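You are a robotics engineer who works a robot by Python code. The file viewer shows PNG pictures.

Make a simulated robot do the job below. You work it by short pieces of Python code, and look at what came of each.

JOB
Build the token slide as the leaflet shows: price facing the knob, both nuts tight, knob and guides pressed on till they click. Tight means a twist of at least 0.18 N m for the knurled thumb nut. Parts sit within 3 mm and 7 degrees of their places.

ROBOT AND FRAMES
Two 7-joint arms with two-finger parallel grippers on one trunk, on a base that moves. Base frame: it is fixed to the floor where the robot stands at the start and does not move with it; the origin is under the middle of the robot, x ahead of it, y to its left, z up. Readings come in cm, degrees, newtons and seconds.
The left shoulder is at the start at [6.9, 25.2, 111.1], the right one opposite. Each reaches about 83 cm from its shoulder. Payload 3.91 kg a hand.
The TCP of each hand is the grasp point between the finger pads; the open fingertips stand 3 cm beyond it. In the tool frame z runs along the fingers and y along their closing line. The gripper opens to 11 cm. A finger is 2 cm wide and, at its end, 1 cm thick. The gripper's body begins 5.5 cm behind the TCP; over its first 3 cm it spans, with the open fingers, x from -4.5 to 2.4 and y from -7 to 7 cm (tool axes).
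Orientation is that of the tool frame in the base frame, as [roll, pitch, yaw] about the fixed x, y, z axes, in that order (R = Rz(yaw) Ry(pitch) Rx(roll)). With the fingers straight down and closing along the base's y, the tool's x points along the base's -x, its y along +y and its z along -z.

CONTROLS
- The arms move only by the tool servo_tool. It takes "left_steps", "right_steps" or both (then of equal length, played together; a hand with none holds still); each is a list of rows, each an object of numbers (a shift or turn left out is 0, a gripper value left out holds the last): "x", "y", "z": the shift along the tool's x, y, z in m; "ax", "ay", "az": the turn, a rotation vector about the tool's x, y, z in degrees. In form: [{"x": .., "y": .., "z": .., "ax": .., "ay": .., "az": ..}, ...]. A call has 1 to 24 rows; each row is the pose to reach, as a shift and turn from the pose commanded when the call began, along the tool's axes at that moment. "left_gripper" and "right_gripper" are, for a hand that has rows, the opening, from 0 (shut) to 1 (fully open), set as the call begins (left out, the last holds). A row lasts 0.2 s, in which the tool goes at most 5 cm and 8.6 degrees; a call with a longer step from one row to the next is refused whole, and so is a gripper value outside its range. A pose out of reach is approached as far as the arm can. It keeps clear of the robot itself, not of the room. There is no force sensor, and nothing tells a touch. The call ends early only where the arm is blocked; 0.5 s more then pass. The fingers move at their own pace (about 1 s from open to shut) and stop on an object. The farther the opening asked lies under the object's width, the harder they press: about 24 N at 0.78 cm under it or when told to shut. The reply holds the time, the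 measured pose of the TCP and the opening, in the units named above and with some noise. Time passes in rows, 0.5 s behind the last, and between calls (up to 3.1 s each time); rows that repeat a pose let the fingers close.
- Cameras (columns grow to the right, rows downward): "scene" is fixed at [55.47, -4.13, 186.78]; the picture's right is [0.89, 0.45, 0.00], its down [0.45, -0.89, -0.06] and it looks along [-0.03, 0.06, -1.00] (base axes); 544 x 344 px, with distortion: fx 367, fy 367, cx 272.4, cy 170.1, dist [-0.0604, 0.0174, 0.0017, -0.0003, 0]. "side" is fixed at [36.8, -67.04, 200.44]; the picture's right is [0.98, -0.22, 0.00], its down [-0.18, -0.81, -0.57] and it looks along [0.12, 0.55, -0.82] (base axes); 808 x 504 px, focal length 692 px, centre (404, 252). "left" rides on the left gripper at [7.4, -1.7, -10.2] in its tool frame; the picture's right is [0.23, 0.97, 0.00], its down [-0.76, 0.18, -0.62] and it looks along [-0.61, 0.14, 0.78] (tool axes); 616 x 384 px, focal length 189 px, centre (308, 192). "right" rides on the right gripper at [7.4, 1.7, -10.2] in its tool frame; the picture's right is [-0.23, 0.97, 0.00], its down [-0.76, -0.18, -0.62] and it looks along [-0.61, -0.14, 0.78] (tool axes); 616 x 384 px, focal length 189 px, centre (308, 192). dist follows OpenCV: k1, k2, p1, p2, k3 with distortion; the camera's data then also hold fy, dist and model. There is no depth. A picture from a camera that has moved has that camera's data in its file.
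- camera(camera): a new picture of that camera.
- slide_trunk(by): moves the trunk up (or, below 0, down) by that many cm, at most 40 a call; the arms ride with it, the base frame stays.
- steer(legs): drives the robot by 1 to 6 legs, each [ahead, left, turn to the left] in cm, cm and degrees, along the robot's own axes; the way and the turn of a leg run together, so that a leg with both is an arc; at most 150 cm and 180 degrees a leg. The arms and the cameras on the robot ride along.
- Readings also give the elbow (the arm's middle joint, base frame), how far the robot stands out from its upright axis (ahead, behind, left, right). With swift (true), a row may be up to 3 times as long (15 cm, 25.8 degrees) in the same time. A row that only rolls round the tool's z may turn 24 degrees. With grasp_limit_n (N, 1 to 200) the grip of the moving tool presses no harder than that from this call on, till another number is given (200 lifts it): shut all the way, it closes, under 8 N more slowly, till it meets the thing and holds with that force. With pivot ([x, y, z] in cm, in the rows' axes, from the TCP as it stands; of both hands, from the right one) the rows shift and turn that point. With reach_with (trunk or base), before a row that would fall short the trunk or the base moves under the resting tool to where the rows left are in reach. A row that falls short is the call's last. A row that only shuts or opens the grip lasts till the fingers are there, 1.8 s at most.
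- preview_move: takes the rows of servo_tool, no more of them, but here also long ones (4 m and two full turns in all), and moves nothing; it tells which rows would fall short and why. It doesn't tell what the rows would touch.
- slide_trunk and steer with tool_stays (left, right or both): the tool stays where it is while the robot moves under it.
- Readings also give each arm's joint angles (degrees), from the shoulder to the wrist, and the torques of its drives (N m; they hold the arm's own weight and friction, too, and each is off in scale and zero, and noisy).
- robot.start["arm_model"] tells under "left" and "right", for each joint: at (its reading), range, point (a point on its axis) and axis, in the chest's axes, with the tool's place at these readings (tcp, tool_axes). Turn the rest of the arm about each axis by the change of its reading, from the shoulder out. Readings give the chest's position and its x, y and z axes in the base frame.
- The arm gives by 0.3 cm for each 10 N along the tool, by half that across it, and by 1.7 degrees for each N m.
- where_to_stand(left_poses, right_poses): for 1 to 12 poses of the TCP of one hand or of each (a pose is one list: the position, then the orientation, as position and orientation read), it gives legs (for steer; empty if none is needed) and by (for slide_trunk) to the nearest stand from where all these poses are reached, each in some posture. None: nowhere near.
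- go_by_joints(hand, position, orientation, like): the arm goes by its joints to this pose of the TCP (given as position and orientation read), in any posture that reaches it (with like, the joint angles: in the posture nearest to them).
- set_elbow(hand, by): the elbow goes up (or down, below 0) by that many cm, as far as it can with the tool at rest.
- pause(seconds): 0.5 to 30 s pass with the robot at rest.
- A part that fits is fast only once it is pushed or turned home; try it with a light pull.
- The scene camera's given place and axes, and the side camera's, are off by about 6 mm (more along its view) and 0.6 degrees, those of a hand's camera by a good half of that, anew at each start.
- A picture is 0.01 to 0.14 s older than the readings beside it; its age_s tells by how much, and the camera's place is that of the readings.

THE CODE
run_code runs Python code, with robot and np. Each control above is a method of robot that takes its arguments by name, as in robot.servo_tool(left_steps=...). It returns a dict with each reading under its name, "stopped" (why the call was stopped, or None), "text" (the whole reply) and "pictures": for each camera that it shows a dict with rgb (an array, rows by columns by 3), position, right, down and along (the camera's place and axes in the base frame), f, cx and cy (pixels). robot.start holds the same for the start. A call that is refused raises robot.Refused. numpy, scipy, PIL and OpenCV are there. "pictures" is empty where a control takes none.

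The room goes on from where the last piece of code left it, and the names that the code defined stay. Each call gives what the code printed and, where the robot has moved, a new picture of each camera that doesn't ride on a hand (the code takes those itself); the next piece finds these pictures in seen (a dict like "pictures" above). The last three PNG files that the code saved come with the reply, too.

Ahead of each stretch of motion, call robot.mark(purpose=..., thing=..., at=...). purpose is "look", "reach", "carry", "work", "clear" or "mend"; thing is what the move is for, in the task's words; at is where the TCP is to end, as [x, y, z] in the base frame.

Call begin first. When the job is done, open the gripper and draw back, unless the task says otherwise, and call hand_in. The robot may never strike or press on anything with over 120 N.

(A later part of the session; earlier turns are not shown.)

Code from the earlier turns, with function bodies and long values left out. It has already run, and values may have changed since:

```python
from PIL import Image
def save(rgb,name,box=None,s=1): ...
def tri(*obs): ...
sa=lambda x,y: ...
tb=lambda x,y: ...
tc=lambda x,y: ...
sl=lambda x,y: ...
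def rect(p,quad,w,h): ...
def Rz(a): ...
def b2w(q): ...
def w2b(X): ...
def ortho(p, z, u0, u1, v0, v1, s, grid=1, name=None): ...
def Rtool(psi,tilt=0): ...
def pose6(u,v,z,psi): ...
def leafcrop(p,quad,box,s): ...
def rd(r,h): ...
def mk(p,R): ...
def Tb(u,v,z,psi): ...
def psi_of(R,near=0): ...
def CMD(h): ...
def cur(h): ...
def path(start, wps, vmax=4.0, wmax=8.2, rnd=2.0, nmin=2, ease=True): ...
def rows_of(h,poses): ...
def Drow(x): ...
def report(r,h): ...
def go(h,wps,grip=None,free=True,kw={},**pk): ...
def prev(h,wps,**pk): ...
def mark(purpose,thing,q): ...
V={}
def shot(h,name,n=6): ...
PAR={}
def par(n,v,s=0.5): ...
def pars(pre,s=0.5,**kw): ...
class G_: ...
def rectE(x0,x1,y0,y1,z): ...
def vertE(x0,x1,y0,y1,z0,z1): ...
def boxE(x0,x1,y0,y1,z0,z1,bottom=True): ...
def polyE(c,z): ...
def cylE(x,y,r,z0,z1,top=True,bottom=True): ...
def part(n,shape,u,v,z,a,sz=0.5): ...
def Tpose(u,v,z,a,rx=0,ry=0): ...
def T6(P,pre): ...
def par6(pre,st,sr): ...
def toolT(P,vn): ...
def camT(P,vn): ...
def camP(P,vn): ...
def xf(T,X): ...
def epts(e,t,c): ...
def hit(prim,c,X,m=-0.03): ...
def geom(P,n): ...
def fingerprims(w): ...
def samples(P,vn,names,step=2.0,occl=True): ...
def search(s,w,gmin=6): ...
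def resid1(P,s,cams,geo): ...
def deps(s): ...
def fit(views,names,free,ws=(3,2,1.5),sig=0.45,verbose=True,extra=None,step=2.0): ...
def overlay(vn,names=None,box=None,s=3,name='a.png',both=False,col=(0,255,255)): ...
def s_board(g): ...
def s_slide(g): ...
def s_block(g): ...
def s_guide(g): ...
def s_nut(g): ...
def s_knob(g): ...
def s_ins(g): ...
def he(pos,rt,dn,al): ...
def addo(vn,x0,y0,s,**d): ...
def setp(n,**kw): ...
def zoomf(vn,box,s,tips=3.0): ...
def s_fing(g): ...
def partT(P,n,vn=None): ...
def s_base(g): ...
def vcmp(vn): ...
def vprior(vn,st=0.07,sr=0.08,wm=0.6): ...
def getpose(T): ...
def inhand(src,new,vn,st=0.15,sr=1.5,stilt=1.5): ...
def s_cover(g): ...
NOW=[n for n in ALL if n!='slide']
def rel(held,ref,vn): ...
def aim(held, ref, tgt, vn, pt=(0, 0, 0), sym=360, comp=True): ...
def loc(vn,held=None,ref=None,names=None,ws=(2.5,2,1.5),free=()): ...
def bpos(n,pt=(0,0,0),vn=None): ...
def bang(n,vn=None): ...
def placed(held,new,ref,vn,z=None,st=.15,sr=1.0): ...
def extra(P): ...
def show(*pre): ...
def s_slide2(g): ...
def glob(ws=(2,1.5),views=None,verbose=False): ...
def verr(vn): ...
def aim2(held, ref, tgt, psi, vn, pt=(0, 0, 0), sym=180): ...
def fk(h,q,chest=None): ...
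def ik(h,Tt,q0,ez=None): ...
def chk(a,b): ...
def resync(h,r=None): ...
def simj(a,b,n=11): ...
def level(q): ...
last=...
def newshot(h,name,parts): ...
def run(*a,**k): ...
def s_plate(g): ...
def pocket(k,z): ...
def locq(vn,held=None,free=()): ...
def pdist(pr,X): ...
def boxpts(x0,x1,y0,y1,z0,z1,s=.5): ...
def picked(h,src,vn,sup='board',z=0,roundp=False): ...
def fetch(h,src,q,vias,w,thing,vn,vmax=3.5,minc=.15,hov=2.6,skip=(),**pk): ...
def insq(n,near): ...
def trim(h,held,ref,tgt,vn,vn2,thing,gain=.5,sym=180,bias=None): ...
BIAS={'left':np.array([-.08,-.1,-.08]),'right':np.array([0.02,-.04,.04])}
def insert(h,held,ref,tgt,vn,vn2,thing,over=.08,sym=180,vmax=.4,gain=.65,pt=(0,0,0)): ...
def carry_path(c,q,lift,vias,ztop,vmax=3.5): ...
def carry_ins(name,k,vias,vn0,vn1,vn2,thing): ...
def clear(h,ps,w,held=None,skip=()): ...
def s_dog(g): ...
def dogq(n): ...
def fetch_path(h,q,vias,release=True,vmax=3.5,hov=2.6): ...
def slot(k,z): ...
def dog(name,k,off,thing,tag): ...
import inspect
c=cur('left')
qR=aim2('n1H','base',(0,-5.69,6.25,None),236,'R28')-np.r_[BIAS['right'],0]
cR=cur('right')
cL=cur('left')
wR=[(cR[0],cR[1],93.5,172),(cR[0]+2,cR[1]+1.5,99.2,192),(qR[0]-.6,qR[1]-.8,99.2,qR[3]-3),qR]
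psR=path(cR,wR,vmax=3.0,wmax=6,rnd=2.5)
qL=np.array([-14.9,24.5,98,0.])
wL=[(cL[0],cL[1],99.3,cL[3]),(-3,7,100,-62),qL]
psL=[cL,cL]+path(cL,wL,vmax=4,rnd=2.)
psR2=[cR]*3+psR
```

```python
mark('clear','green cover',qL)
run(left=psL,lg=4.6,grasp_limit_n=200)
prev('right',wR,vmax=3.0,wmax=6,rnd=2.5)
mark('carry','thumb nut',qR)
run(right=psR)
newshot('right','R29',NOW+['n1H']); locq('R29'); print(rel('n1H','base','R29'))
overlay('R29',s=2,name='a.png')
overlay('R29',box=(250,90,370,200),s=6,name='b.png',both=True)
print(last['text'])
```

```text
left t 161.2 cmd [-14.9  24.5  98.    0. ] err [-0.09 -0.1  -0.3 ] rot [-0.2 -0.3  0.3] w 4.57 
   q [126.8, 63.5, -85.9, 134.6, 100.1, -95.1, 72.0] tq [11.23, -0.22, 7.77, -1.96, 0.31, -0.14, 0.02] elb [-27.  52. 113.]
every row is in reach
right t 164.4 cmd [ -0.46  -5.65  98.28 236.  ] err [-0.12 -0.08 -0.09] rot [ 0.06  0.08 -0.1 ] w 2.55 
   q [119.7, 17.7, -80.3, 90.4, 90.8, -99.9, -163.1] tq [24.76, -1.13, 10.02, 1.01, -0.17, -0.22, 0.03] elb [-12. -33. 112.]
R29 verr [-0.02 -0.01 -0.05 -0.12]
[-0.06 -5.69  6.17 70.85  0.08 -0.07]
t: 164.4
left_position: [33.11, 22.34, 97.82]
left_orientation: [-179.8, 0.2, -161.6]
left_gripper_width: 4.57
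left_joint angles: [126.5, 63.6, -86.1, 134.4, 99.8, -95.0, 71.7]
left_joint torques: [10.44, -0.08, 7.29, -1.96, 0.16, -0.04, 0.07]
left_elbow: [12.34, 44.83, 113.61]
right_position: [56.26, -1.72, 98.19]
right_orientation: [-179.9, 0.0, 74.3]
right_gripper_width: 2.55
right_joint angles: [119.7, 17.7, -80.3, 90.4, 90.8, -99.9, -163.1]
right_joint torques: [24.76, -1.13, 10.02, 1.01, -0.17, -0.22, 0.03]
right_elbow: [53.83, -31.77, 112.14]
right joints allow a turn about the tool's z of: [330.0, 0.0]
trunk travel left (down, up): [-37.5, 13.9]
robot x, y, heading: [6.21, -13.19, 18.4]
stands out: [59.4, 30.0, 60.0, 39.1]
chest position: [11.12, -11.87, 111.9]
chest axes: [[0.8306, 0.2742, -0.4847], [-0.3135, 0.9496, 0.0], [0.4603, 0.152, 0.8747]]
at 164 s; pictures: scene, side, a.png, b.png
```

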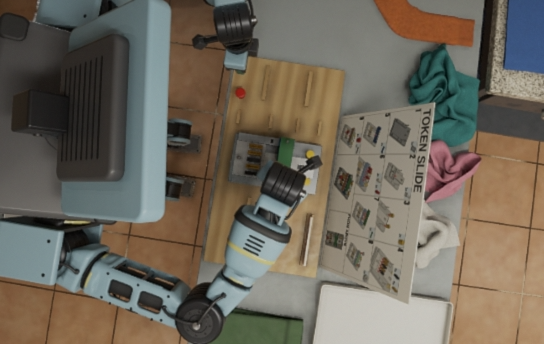

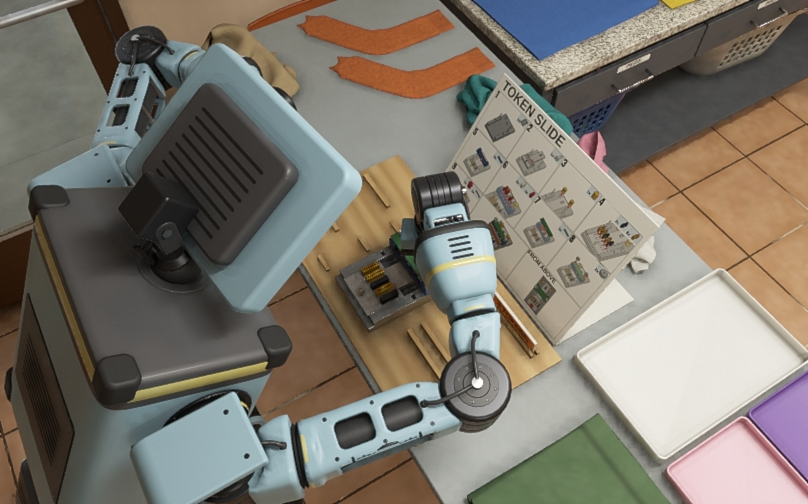

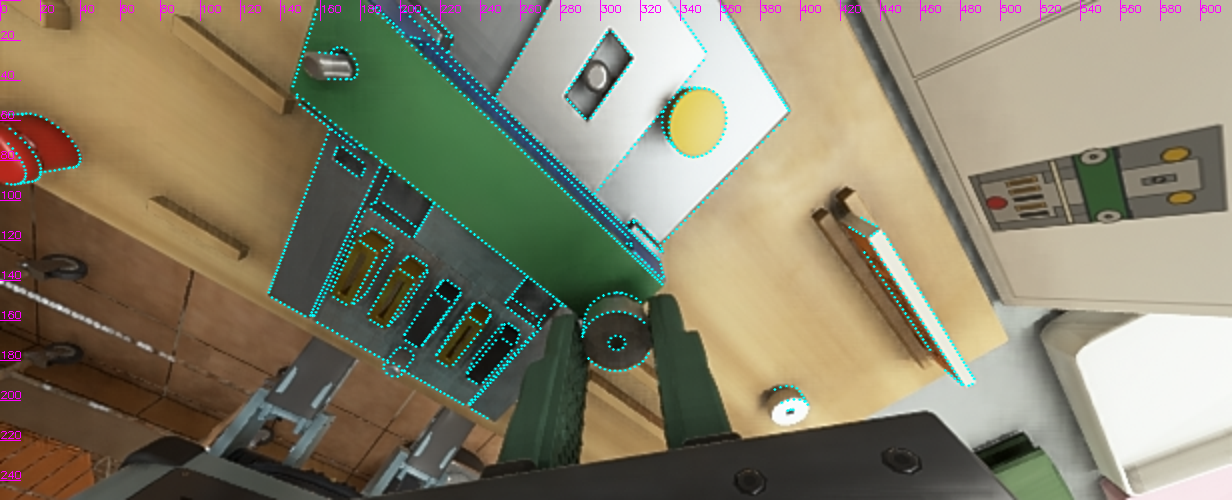

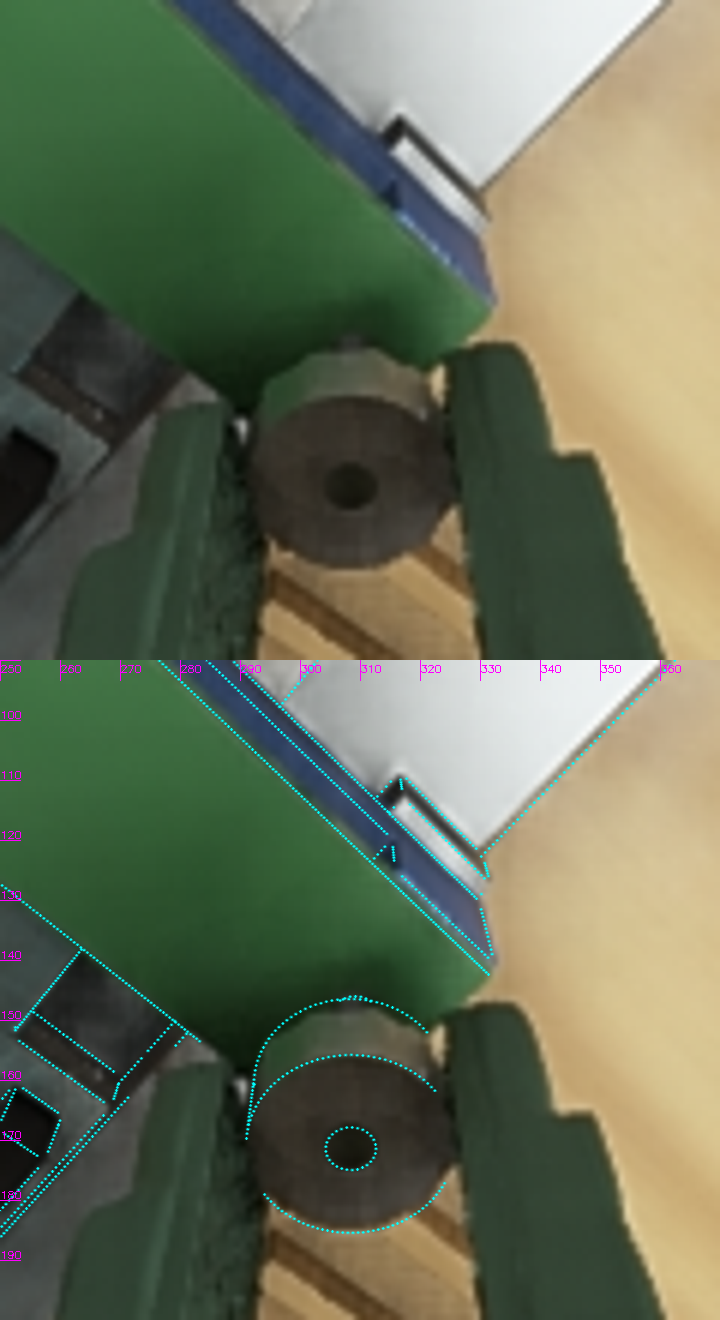

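```python
def st(h='right'):
    r=last; c=cur(h); p=w2b(np.array(r[h+'_position'])); print('meas',p.round(2),'err',(p-c[:3]).round(2),'j7',r[h+'_joint angles'][6],'tq',r[h+'_joint torques'],'w',r[h+'_gripper_width'])
c=cur('right'); q=c+[.05,0,-.8,0]
mark('carry','thumb nut',q)
run(right=[np.r_[q[:2],c[2]-.1,c[3]],q+[0,0,.5,0],q+[0,0,.3,0],q+[0,0,.12,0],q],free=False)
newshot('right','R30',NOW+['n1H']); locq('R30'); print(rel('n1H','base','R30')); st()
overlay('R30',box=(250,90,370,200),s=6,name='b.png',both=True)
```

```text
right t 165.8 cmd [ -0.41  -5.65  97.48 236.  ] err [ 0.01  0.   -0.13] rot [ 0.  -0.  -0.2] w 2.53 
   q [118.9, 17.8, -80.7, 90.6, 90.0, -99.3, -163.1] tq [25.8, -2.02, 10.39, 0.55, 0.02, -0.26, -0.07] elb [-12. -34. 111.]
R30 verr [-0.05  0.   -0.06 -0.19]
[-0.04 -5.68  5.36 70.77  0.06 -0.04]
meas [-0.39 -5.65 97.35] err [ 0.01  0.   -0.13] j7 -163.1 tq [25.8, -2.02, 10.39, 0.55, 0.02, -0.26, -0.07] w 2.53
at 166 s; pictures: scene, side, b.png
```

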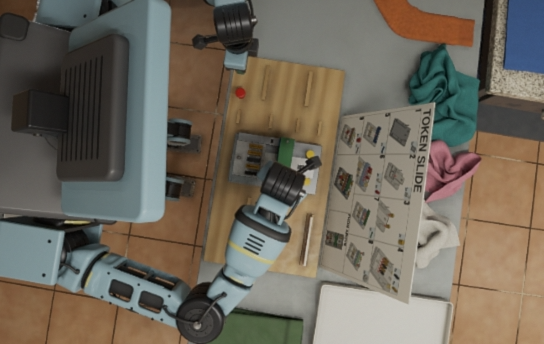

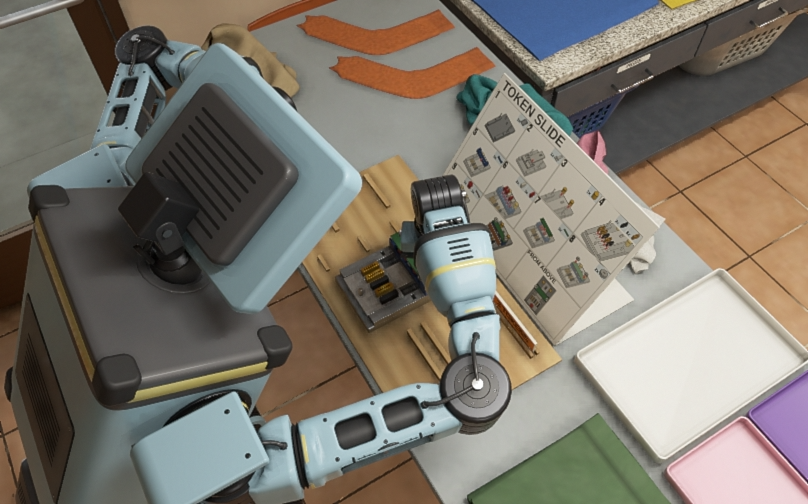

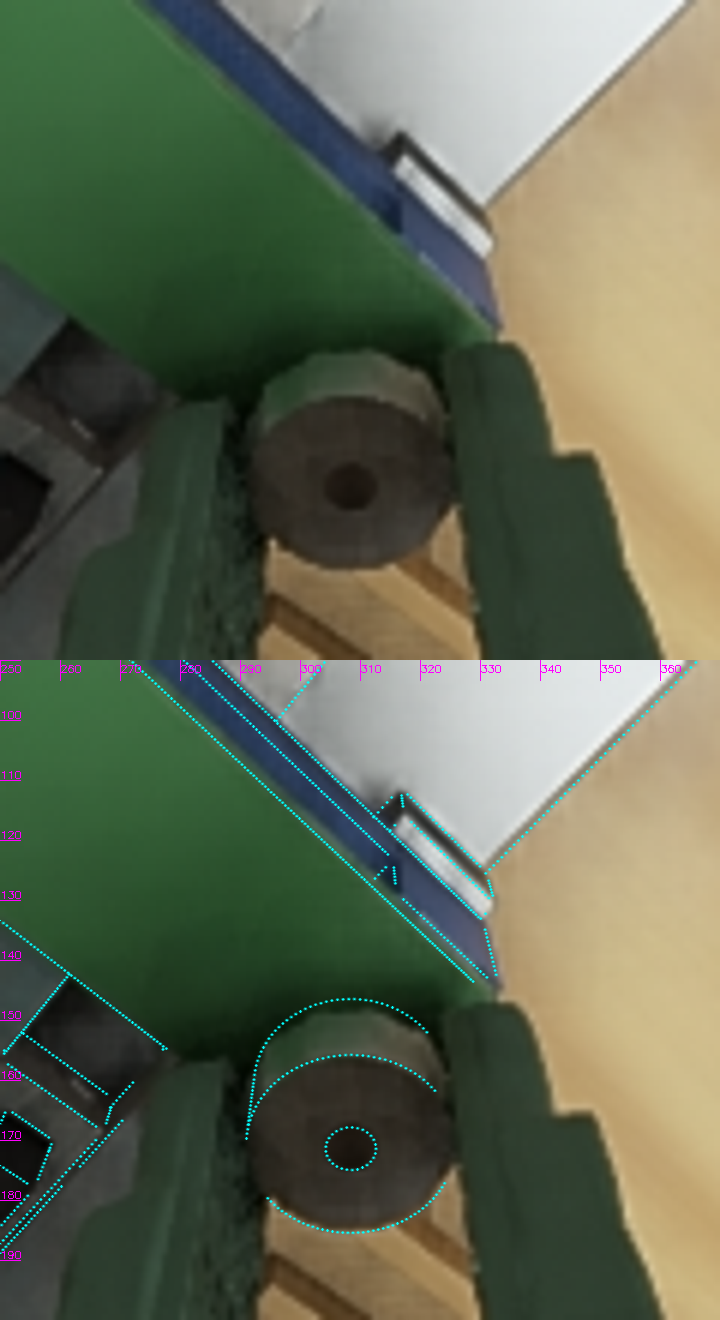

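```python
c=cur('right'); q=c+[.02,0,-.6,0]
mark('carry','thumb nut',q)
run(right=[q+[0,0,.42,0],q+[0,0,.22,0],q+[0,0,.07,0],q],free=False)
newshot('right','R31',NOW+['n1H']); locq('R31'); print(rel('n1H','base','R31')); st()
overlay('R31',box=(250,90,370,200),s=6,name='b.png',both=True)
```

```text
right t 166.8 cmd [ -0.39  -5.65  96.88 236.  ] err [-0.05  0.    0.06] rot [ 0.  -0.  -0.2] w 2.53 
   q [118.5, 17.8, -80.9, 90.7, 89.6, -99.0, -163.1] tq [22.71, -1.17, 9.18, 0.73, 0.0, 0.01, -0.11] elb [-12. -34. 111.]
R31 verr [-0.02 -0.03  0.1  -0.23]
[ 0.01 -5.71  4.92 70.74  0.05 -0.06]
meas [-0.44 -5.65 96.94] err [-0.05  0.    0.06] j7 -163.1 tq [22.71, -1.17, 9.18, 0.73, 0.0, 0.01, -0.11] w 2.53
at 167 s; pictures: scene, side, b.png
```

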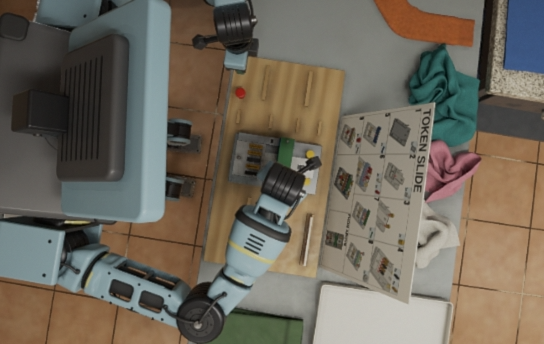

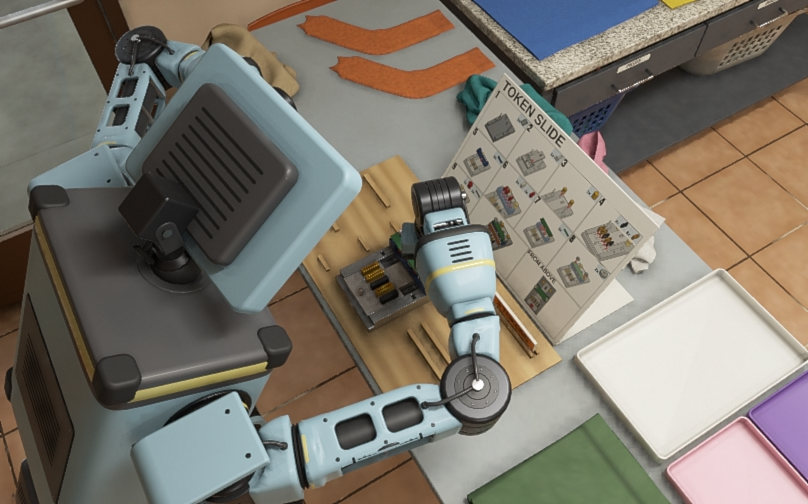

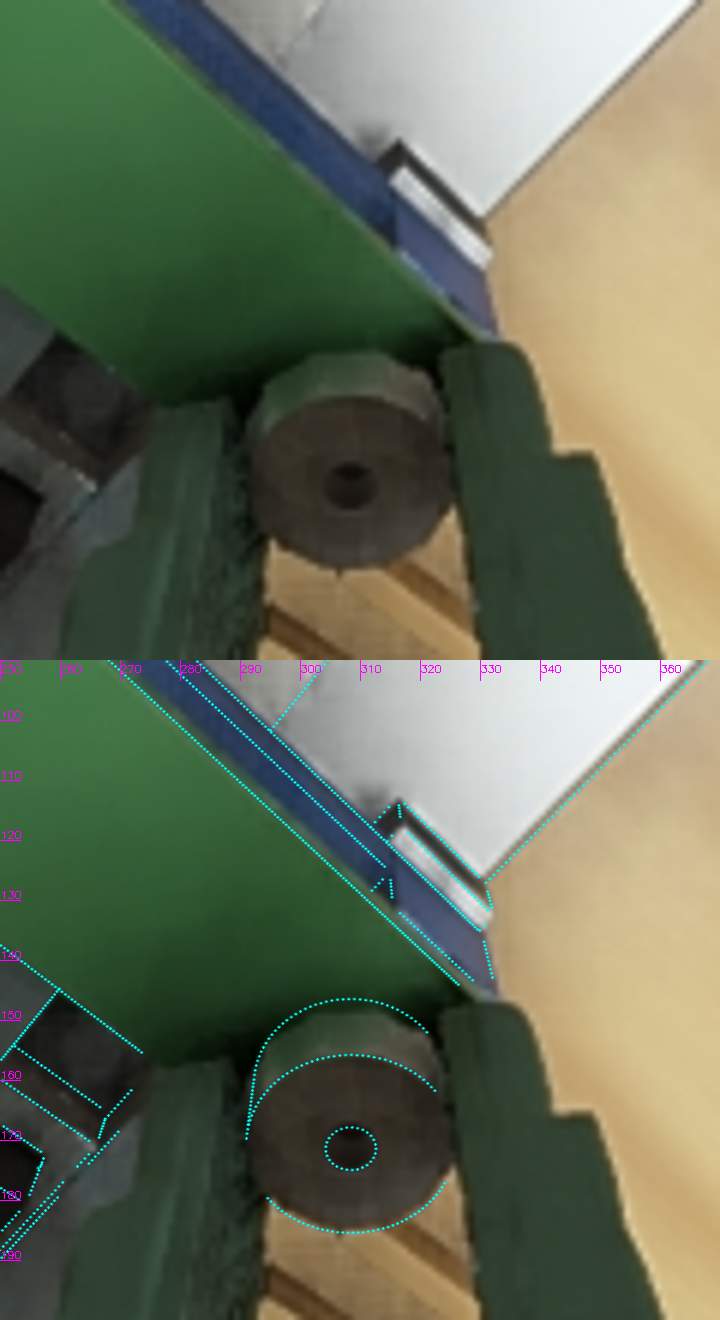

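```python
r=robot.camera(camera='right'); print([k for k in r.keys()])
def roll(c,psi1,dz=0,step=22.,ease=True):
    d=psi1-c[3]; n=int(np.ceil(abs(d)/step+(1.0 if ease else 0))); w=np.ones(n)
    if ease and n>=3: w[0]=.5; w[-1]=.5
    s=np.cumsum(w)/w.sum()
    return [c+np.array([0,0,dz*x,d*x]) for x in s]
c=cur('right'); ps=roll(c,-92,dz=-.15)
print(robot.preview_move(right_steps=rows_of('right',ps))['text'])
mark('work','thumb nut',ps[-1])
try:
    run(right=ps,free=False)
except robot.Refused as e:
    print('refused',e)
st()
```

```text
['stopped', 'text', 'taken', 'pictures']
right hand would fall short: row 9, 10, 11, 12, 13, 14, 15, 16 (row 9: joint 7 at its end (1 is at the shoulder); short by 0.0 cm and 166.0 degrees; another posture of the arm reaches the last pose; with reach_with the robot looks for a place from which the rows are in reach)
right t 170.4 cmd [ -0.39  -5.65  96.73 -92.  ] err [-0.05 -0.03  0.12] rot [ 0.11  0.2  -0.1 ] w 2.53 
   q [116.8, 17.5, -79.3, 90.4, 88.2, -100.1, 164.6] tq [23.33, -1.42, 9.51, 0.54, -0.9, 0.17, 0.03] elb [-12. -33. 111.]
meas [-0.44 -5.68 96.85] err [-0.05 -0.03  0.12] j7 164.6 tq [23.33, -1.42, 9.51, 0.54, -0.9, 0.17, 0.03] w 2.53
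at 170 s; pictures: scene, side
```

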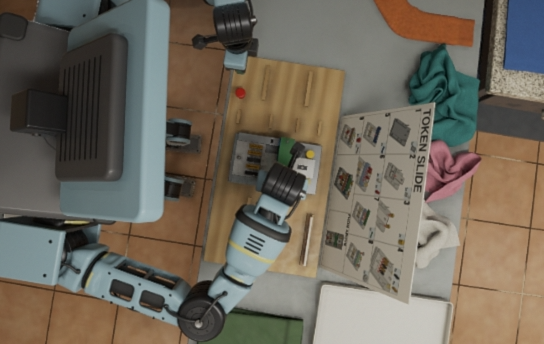

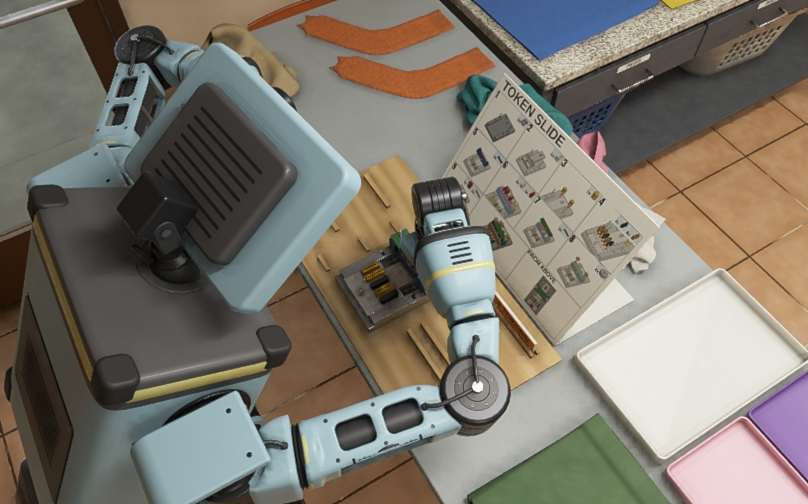

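```python
print(last['text'])
newshot('right','R32',NOW+['n1H']); locq('R32'); print(rel('n1H','base','R32'))
overlay('R32',box=(250,90,370,200),s=6,name='b.png',both=True)
save(V['R32']['rgb'],'a.png',s=2)
save(np.hstack([V['R28']['rgb'][120:200,270:350],V['R32']['rgb'][120:200,270:350]]),'c.png',s=8)
```

```text
t: 170.4
left_position: [33.06, 22.32, 97.84]
left_orientation: [-179.8, 0.1, -161.4]
left_gripper_width: 4.57
left_joint angles: [126.3, 63.6, -86.3, 134.4, 99.5, -94.9, 71.7]
left_joint torques: [10.55, -0.47, 7.22, -2.0, 0.2, -0.1, 0.06]
left_elbow: [12.39, 45.05, 113.5]
right_position: [56.38, -1.63, 96.85]
right_orientation: [-179.8, -0.1, 106.3]
right_gripper_width: 2.53
right_joint angles: [116.8, 17.5, -79.3, 90.4, 88.2, -100.1, 164.6]
right_joint torques: [23.33, -1.42, 9.51, 0.54, -0.9, 0.17, 0.03]
right_elbow: [53.85, -31.73, 110.59]
right joints allow a turn about the tool's z of: [10.0, -330.0]
trunk travel left (down, up): [-37.5, 13.9]
robot x, y, heading: [6.21, -13.19, 18.4]
stands out: [57.1, 30.0, 60.0, 39.2]
chest position: [11.04, -11.89, 112.17]
chest axes: [[0.8317, 0.2746, -0.4826], [-0.3135, 0.9496, 0.0001], [0.4583, 0.1512, 0.8759]]
R32 verr [-0.01 -0.03  0.17 -0.15]
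[  0.01  -5.71   4.84 102.82   0.01  -0.08]
at 170 s; pictures: b.png, a.png, c.png
```

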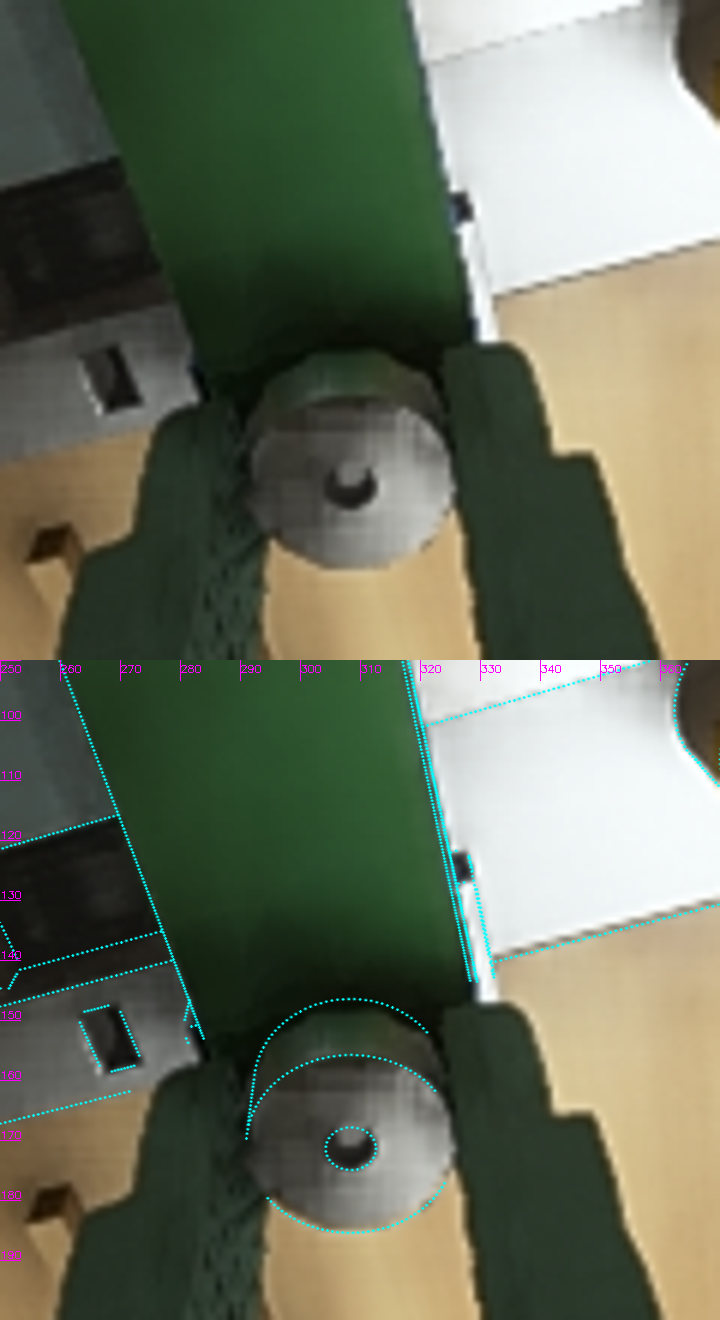

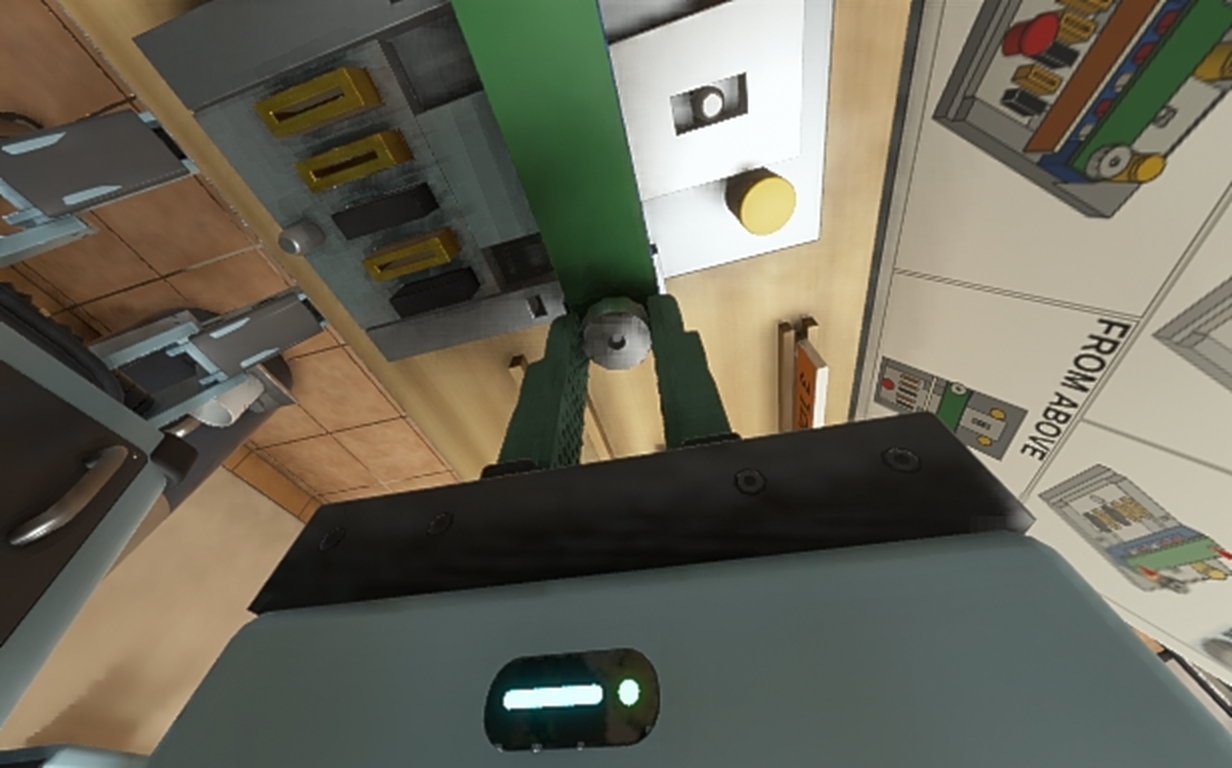

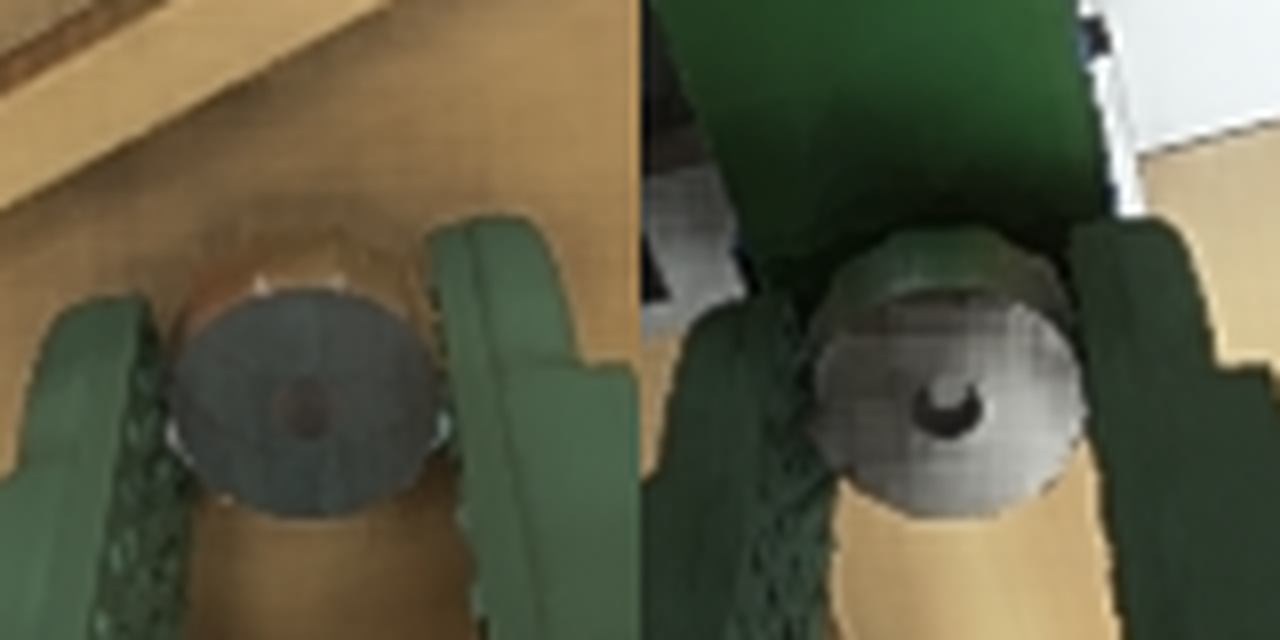

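```python
def back(psi=238,dz=0,op=3.3):
    c=cur('right'); ps=[c]+roll(c,psi,dz=dz,step=23.5); mark('work','thumb nut',ps[-1]); run(right=ps,rg=op,free=True,quiet=True); st()
def fwd(psi=-92,pitch=.1,close=True,lim=14,step=23.):
    c=cur('right'); ps=([c] if close else [])+roll(c,psi,dz=-pitch*(c[3]-psi)/360,step=step); mark('work','thumb nut',ps[-1])
    run(right=ps,rg=0 if close else None,free=False,quiet=True,grasp_limit_n=lim); st(); print('   t',last['t'],'yaw err',round((last['right_orientation'][2]-18.4-180-psi+180)%360-180,2))
back(dz=.15)
newshot('right','R33',NOW); fwd()
newshot('right','R34',NOW+['n1H']); locq('R34',held='n1H'); print(rel('n1H','base','R34')); show('n1H')
save(np.hstack([V['R33']['rgb'][120:200,270:350],V['R34']['rgb'][120:200,270:350]]),'c.png',s=8)
```

```text
meas [-0.46 -5.65 96.88] err [-0.07  0.    0.  ] j7 -165.4 tq [23.89, -2.02, 10.0, 0.67, -0.02, -0.24, -0.04] w 3.37
meas [-0.4  -5.78 96.73] err [-0.02 -0.12 -0.05] j7 164.6 tq [26.48, -1.13, 11.17, 0.79, -0.13, -0.05, -0.09] w 2.58
   t 179.0 yaw err -0.1
R34 verr [-0.02  0.    0.03 -0.03]
[  0.    -5.73   4.69 102.94   0.     0.08]
n1H {'u': 0.023, 'v': 0.002, 'z': -3.346}
at 179 s; pictures: scene, side, c.png
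```

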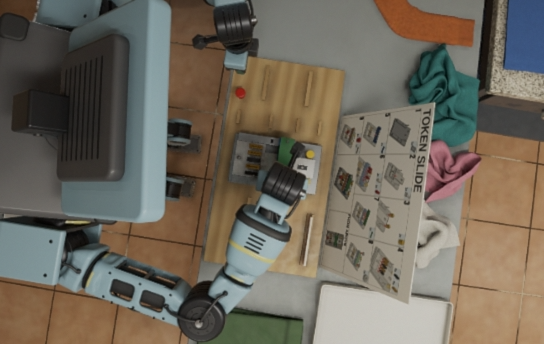

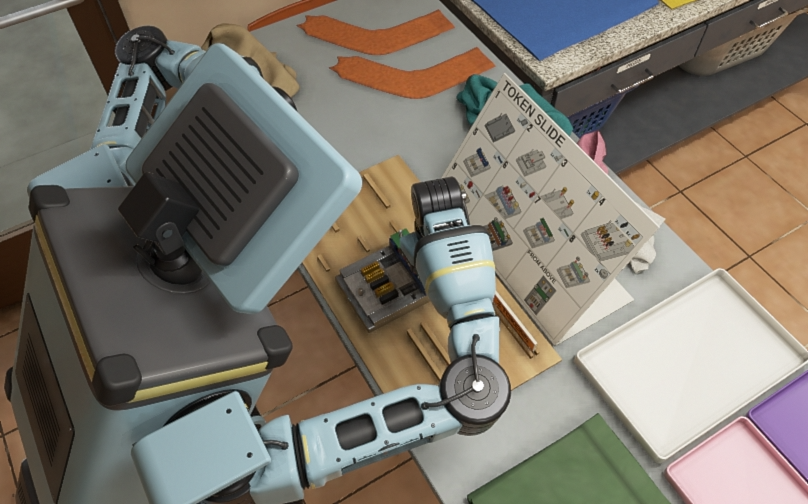

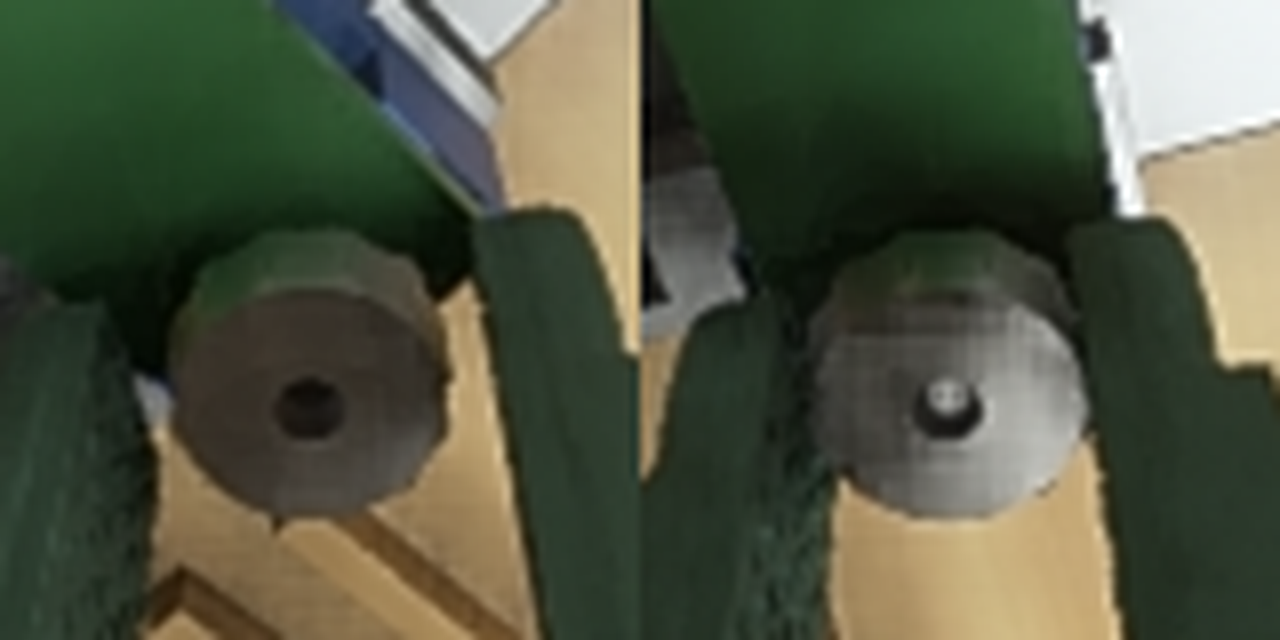

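```python
back(dz=-.03)
fwd(pitch=.14)
newshot('right','R35',NOW+['n1H']); locq('R35',held='n1H'); print(rel('n1H','base','R35')); show('n1H')
save(np.hstack([V['R34']['rgb'][120:200,270:350],V['R35']['rgb'][120:200,270:350]]),'c.png',s=8)
```

```text
meas [-0.37 -5.65 96.9 ] err [0.01 0.   0.15] j7 -165.3 tq [25.45, -1.94, 10.38, 0.62, 0.01, -0.26, 0.04] w 3.25
meas [-0.31 -5.53 96.79] err [0.07 0.12 0.16] j7 164.4 tq [22.86, 0.44, 8.81, 0.77, -0.53, -0.61, 0.06] w 2.56
   t 187.7 yaw err 0.2
R35 verr [-0.02  0.05  0.18  0.07]
[  0.01  -5.67   4.69 103.03  -0.11  -0.08]
n1H {'u': 0.03, 'v': 0.007, 'z': -3.337}
at 188 s; pictures: scene, side, c.png
```

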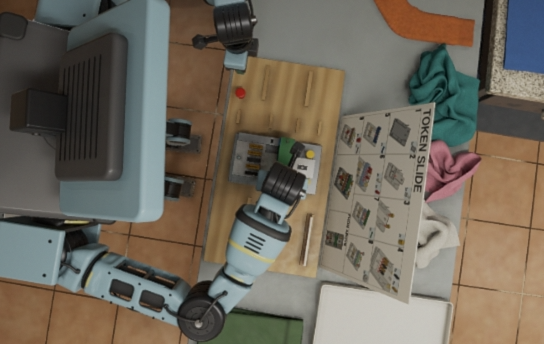

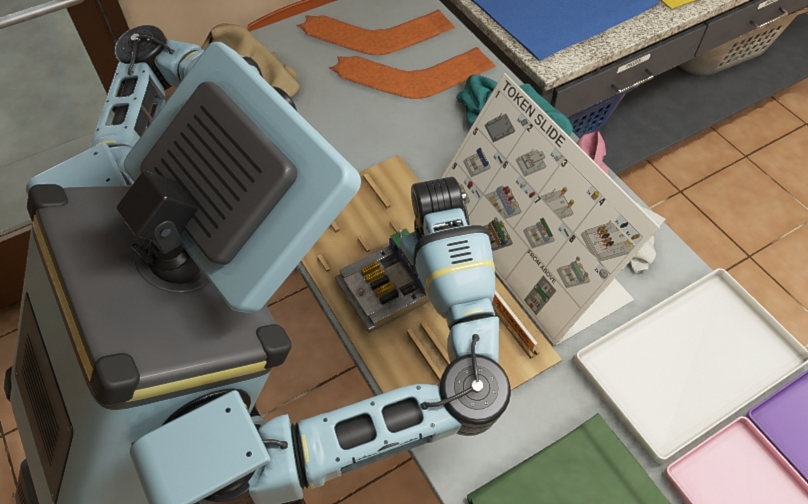

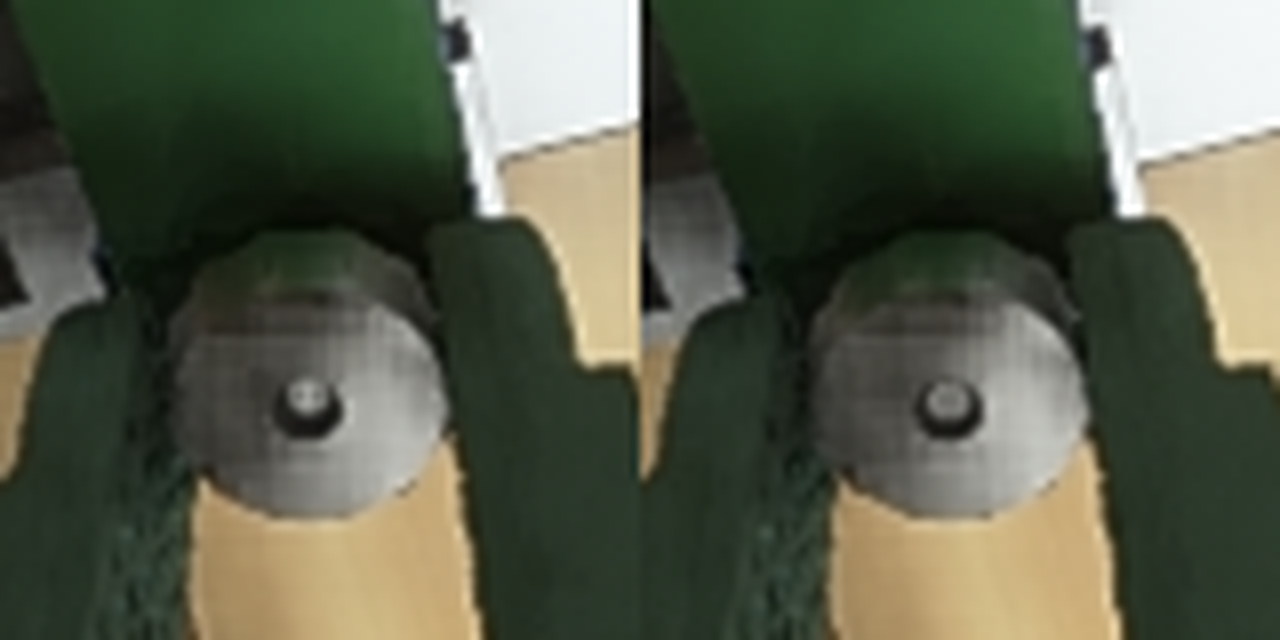

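```python
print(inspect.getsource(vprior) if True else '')
from scipy.optimize import least_squares
def crop(vn,box=(296,160,320,184)):
    im=Image.fromarray(V[vn]['rgb']).crop(box).resize((384,384),Image.BICUBIC); return np.asarray(im)
save(np.hstack([crop(v) for v in ('R32','R34','R35')]),'a.png')
fit(['R29','R30','R31','R32','R34','R35'],[n for n in NOW],['vR29','vR30','vR31','vR32','vR34','vR35','covP'],ws=(2.5,2,1.5),verbose=False); show('covP')
for v in ['R29','R30','R31','R32','R34','R35']: print(v,verr(v),w2b(toolT(PAR,v)[:3,3]))
```

```text
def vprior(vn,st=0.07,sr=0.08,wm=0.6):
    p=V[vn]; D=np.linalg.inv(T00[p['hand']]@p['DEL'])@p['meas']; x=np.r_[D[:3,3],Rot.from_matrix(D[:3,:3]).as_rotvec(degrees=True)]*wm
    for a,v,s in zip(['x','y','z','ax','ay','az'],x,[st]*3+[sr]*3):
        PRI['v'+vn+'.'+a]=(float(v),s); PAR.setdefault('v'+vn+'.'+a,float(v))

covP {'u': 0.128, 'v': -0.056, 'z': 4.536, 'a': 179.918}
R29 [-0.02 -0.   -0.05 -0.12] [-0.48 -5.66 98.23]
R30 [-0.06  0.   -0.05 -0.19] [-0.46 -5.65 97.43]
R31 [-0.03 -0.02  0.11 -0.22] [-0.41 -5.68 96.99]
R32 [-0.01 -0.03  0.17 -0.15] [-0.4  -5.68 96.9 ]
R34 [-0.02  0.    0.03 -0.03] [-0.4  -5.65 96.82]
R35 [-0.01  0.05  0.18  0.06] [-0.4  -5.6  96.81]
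at 188 s; pictures: a.png
```

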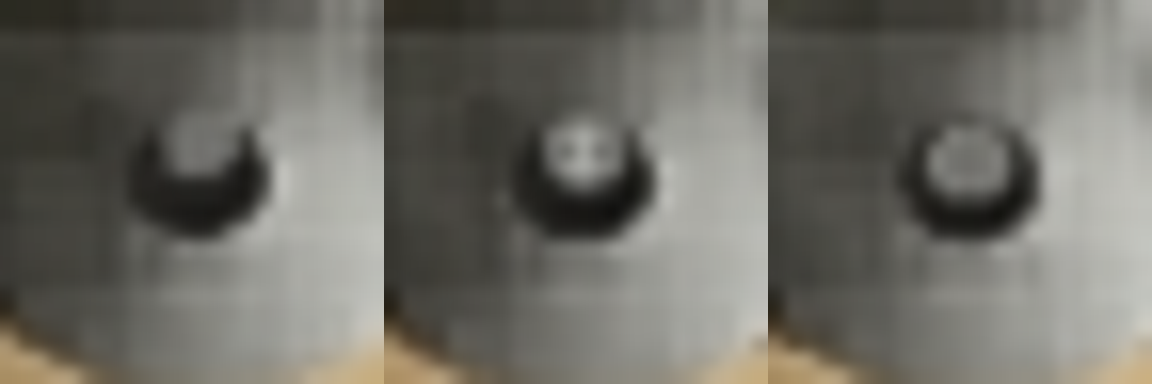

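```python
overlay('R29',box=(135,0,255,90),s=9,name='a.png',both=True,names=['covP','blockP'])
overlay('R35',box=(240,0,340,160),s=5,name='b.png',both=True,names=['covP','blockP'])
print({k:round(v,3) for k,v in PAR.items() if k.startswith('Block') or k.startswith('blockP') or k.startswith('Dog')})
```

```text
{'Block.w': 1.982, 'Block.l': 6.67, 'Block.li': 4.695, 'Block.h': 2.425, 'Block.d': 1.261, 'Block.hy': 5.688, 'Block.hr': 0.372, 'Block.px': -0.004, 'Block.pl': 1.024, 'Block.pp': 1.796, 'Block.pw': 0.526, 'Dog.l': 1.471, 'Dog.w': 0.483, 'Dog.t': 1.116, 'Dog.sl': 0.97, 'Dog.sw': 0.48, 'Dog.h': 2.4, 'blockP.u': -0.082, 'blockP.v': 0.001, 'blockP.z': 3.983, 'blockP.a': 0.028, 'blockP.rx': 0.0, 'blockP.ry': 0.0}
at 188 s; pictures: a.png, b.png
```

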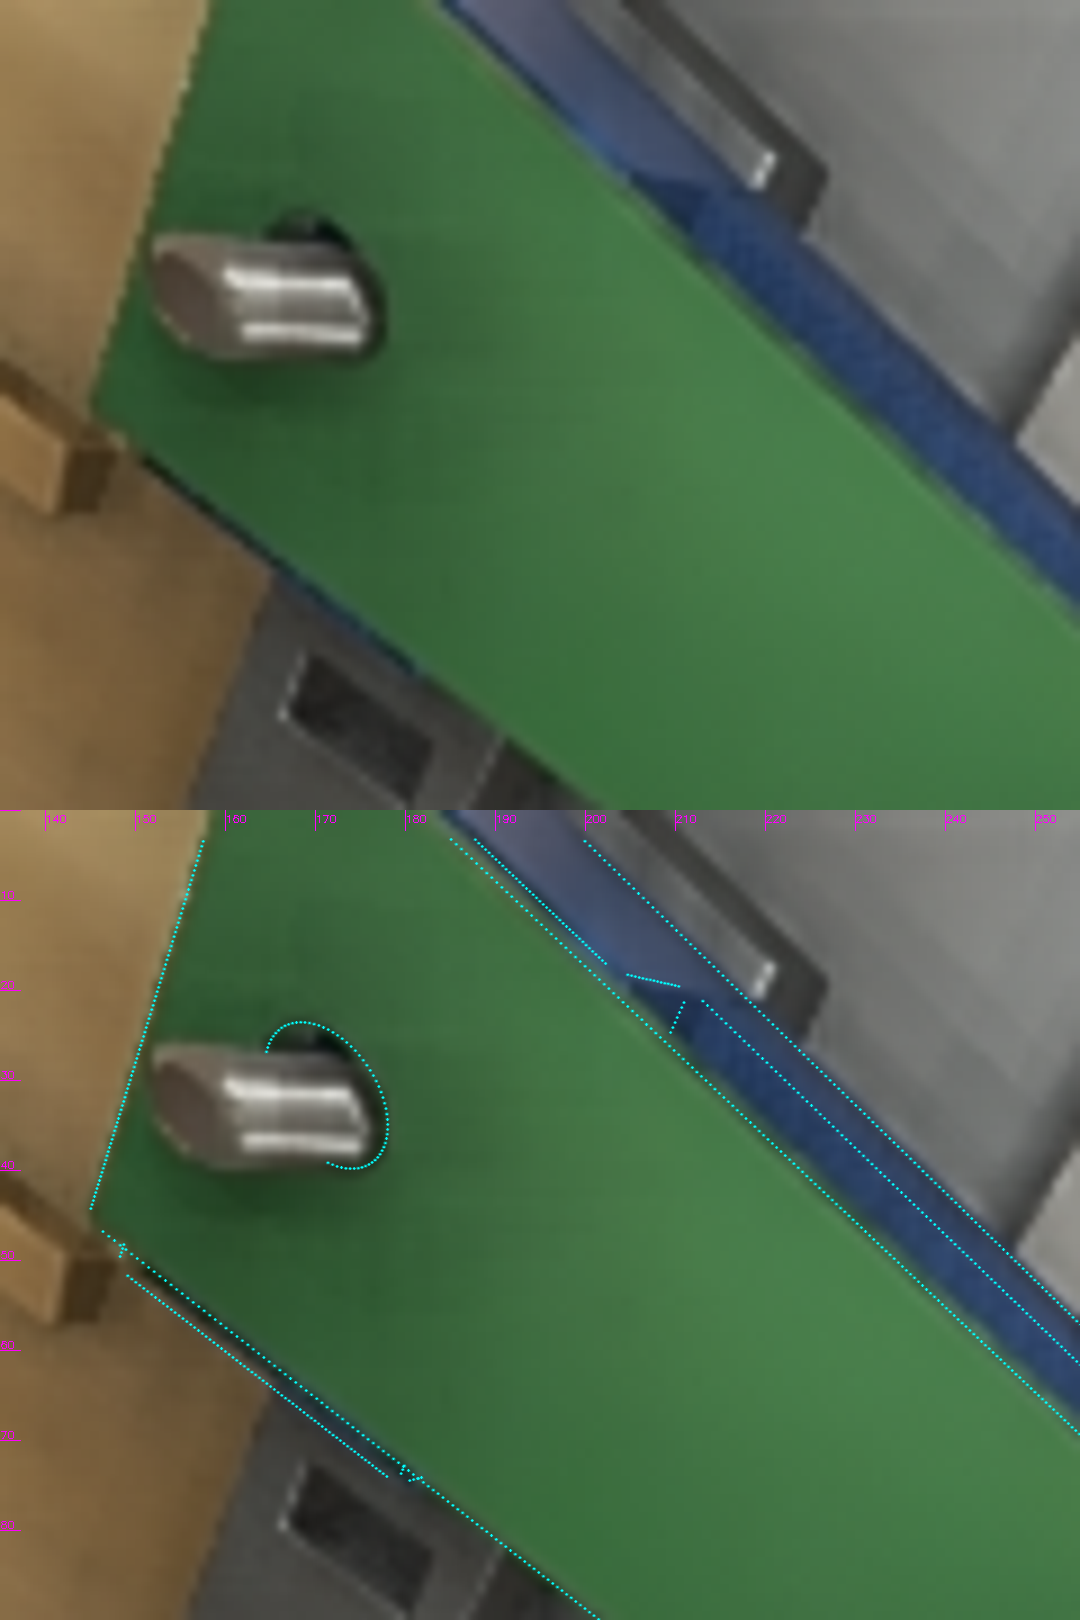

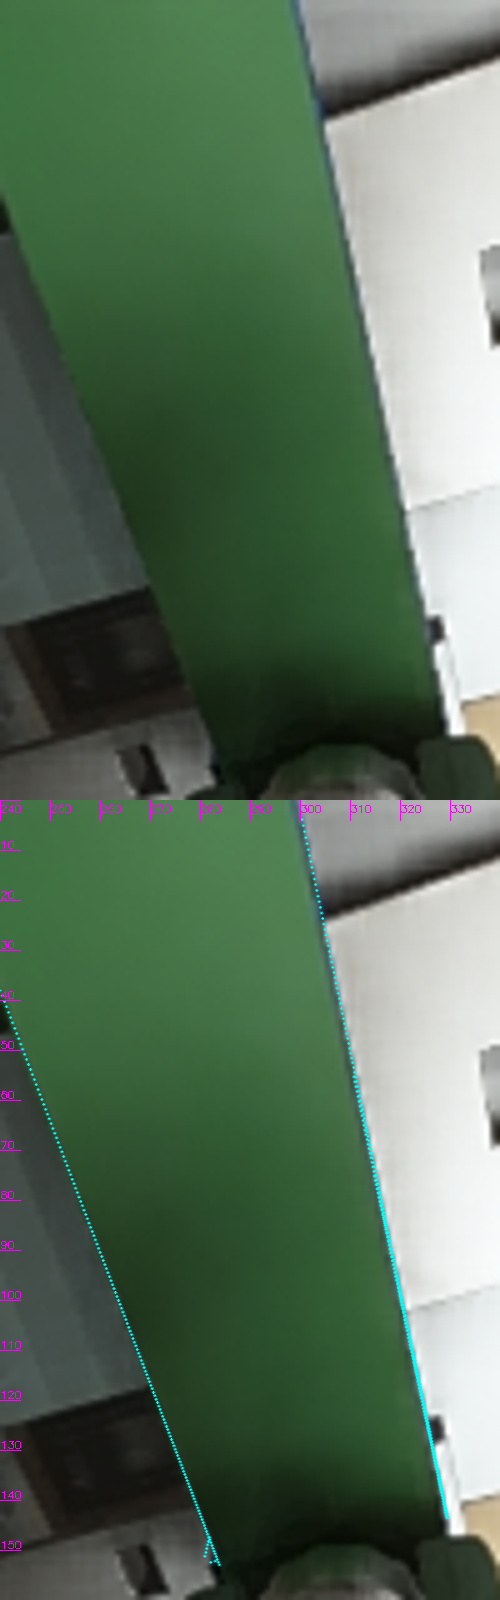

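```python
def stroke(parts=(73,-92),pitch=.11,lim=14):
    for i,p in enumerate(parts):
        fwd(p,pitch=pitch,close=(i==0),lim=lim)
        if last['right_joint torques'][6]>.17: print('torque rose'); return True
    return False
back(dz=0)
hit=stroke()
newshot('right','R36',NOW+['n1H'])
save(np.hstack([crop(v) for v in ('R34','R35','R36')]),'a.png')
```

```text
meas [-0.29 -5.69 96.73] err [ 0.1  -0.03  0.1 ] j7 -165.5 tq [24.48, -0.94, 9.85, 0.93, -0.16, -0.11, 0.05] w 3.29
meas [-0.3  -5.74 96.7 ] err [ 0.09 -0.09  0.12] j7 -0.3 tq [22.71, -1.71, 9.03, 1.05, -0.13, -0.11, 0.06] w 2.57
   t 195.2 yaw err -0.3
meas [-0.24 -5.73 96.53] err [ 0.15 -0.07  0.01] j7 164.7 tq [22.83, -2.04, 9.19, 0.68, -0.21, -0.19, 0.03] w 2.57
   t 197.3 yaw err -0.1
at 197 s; pictures: scene, side, a.png
```

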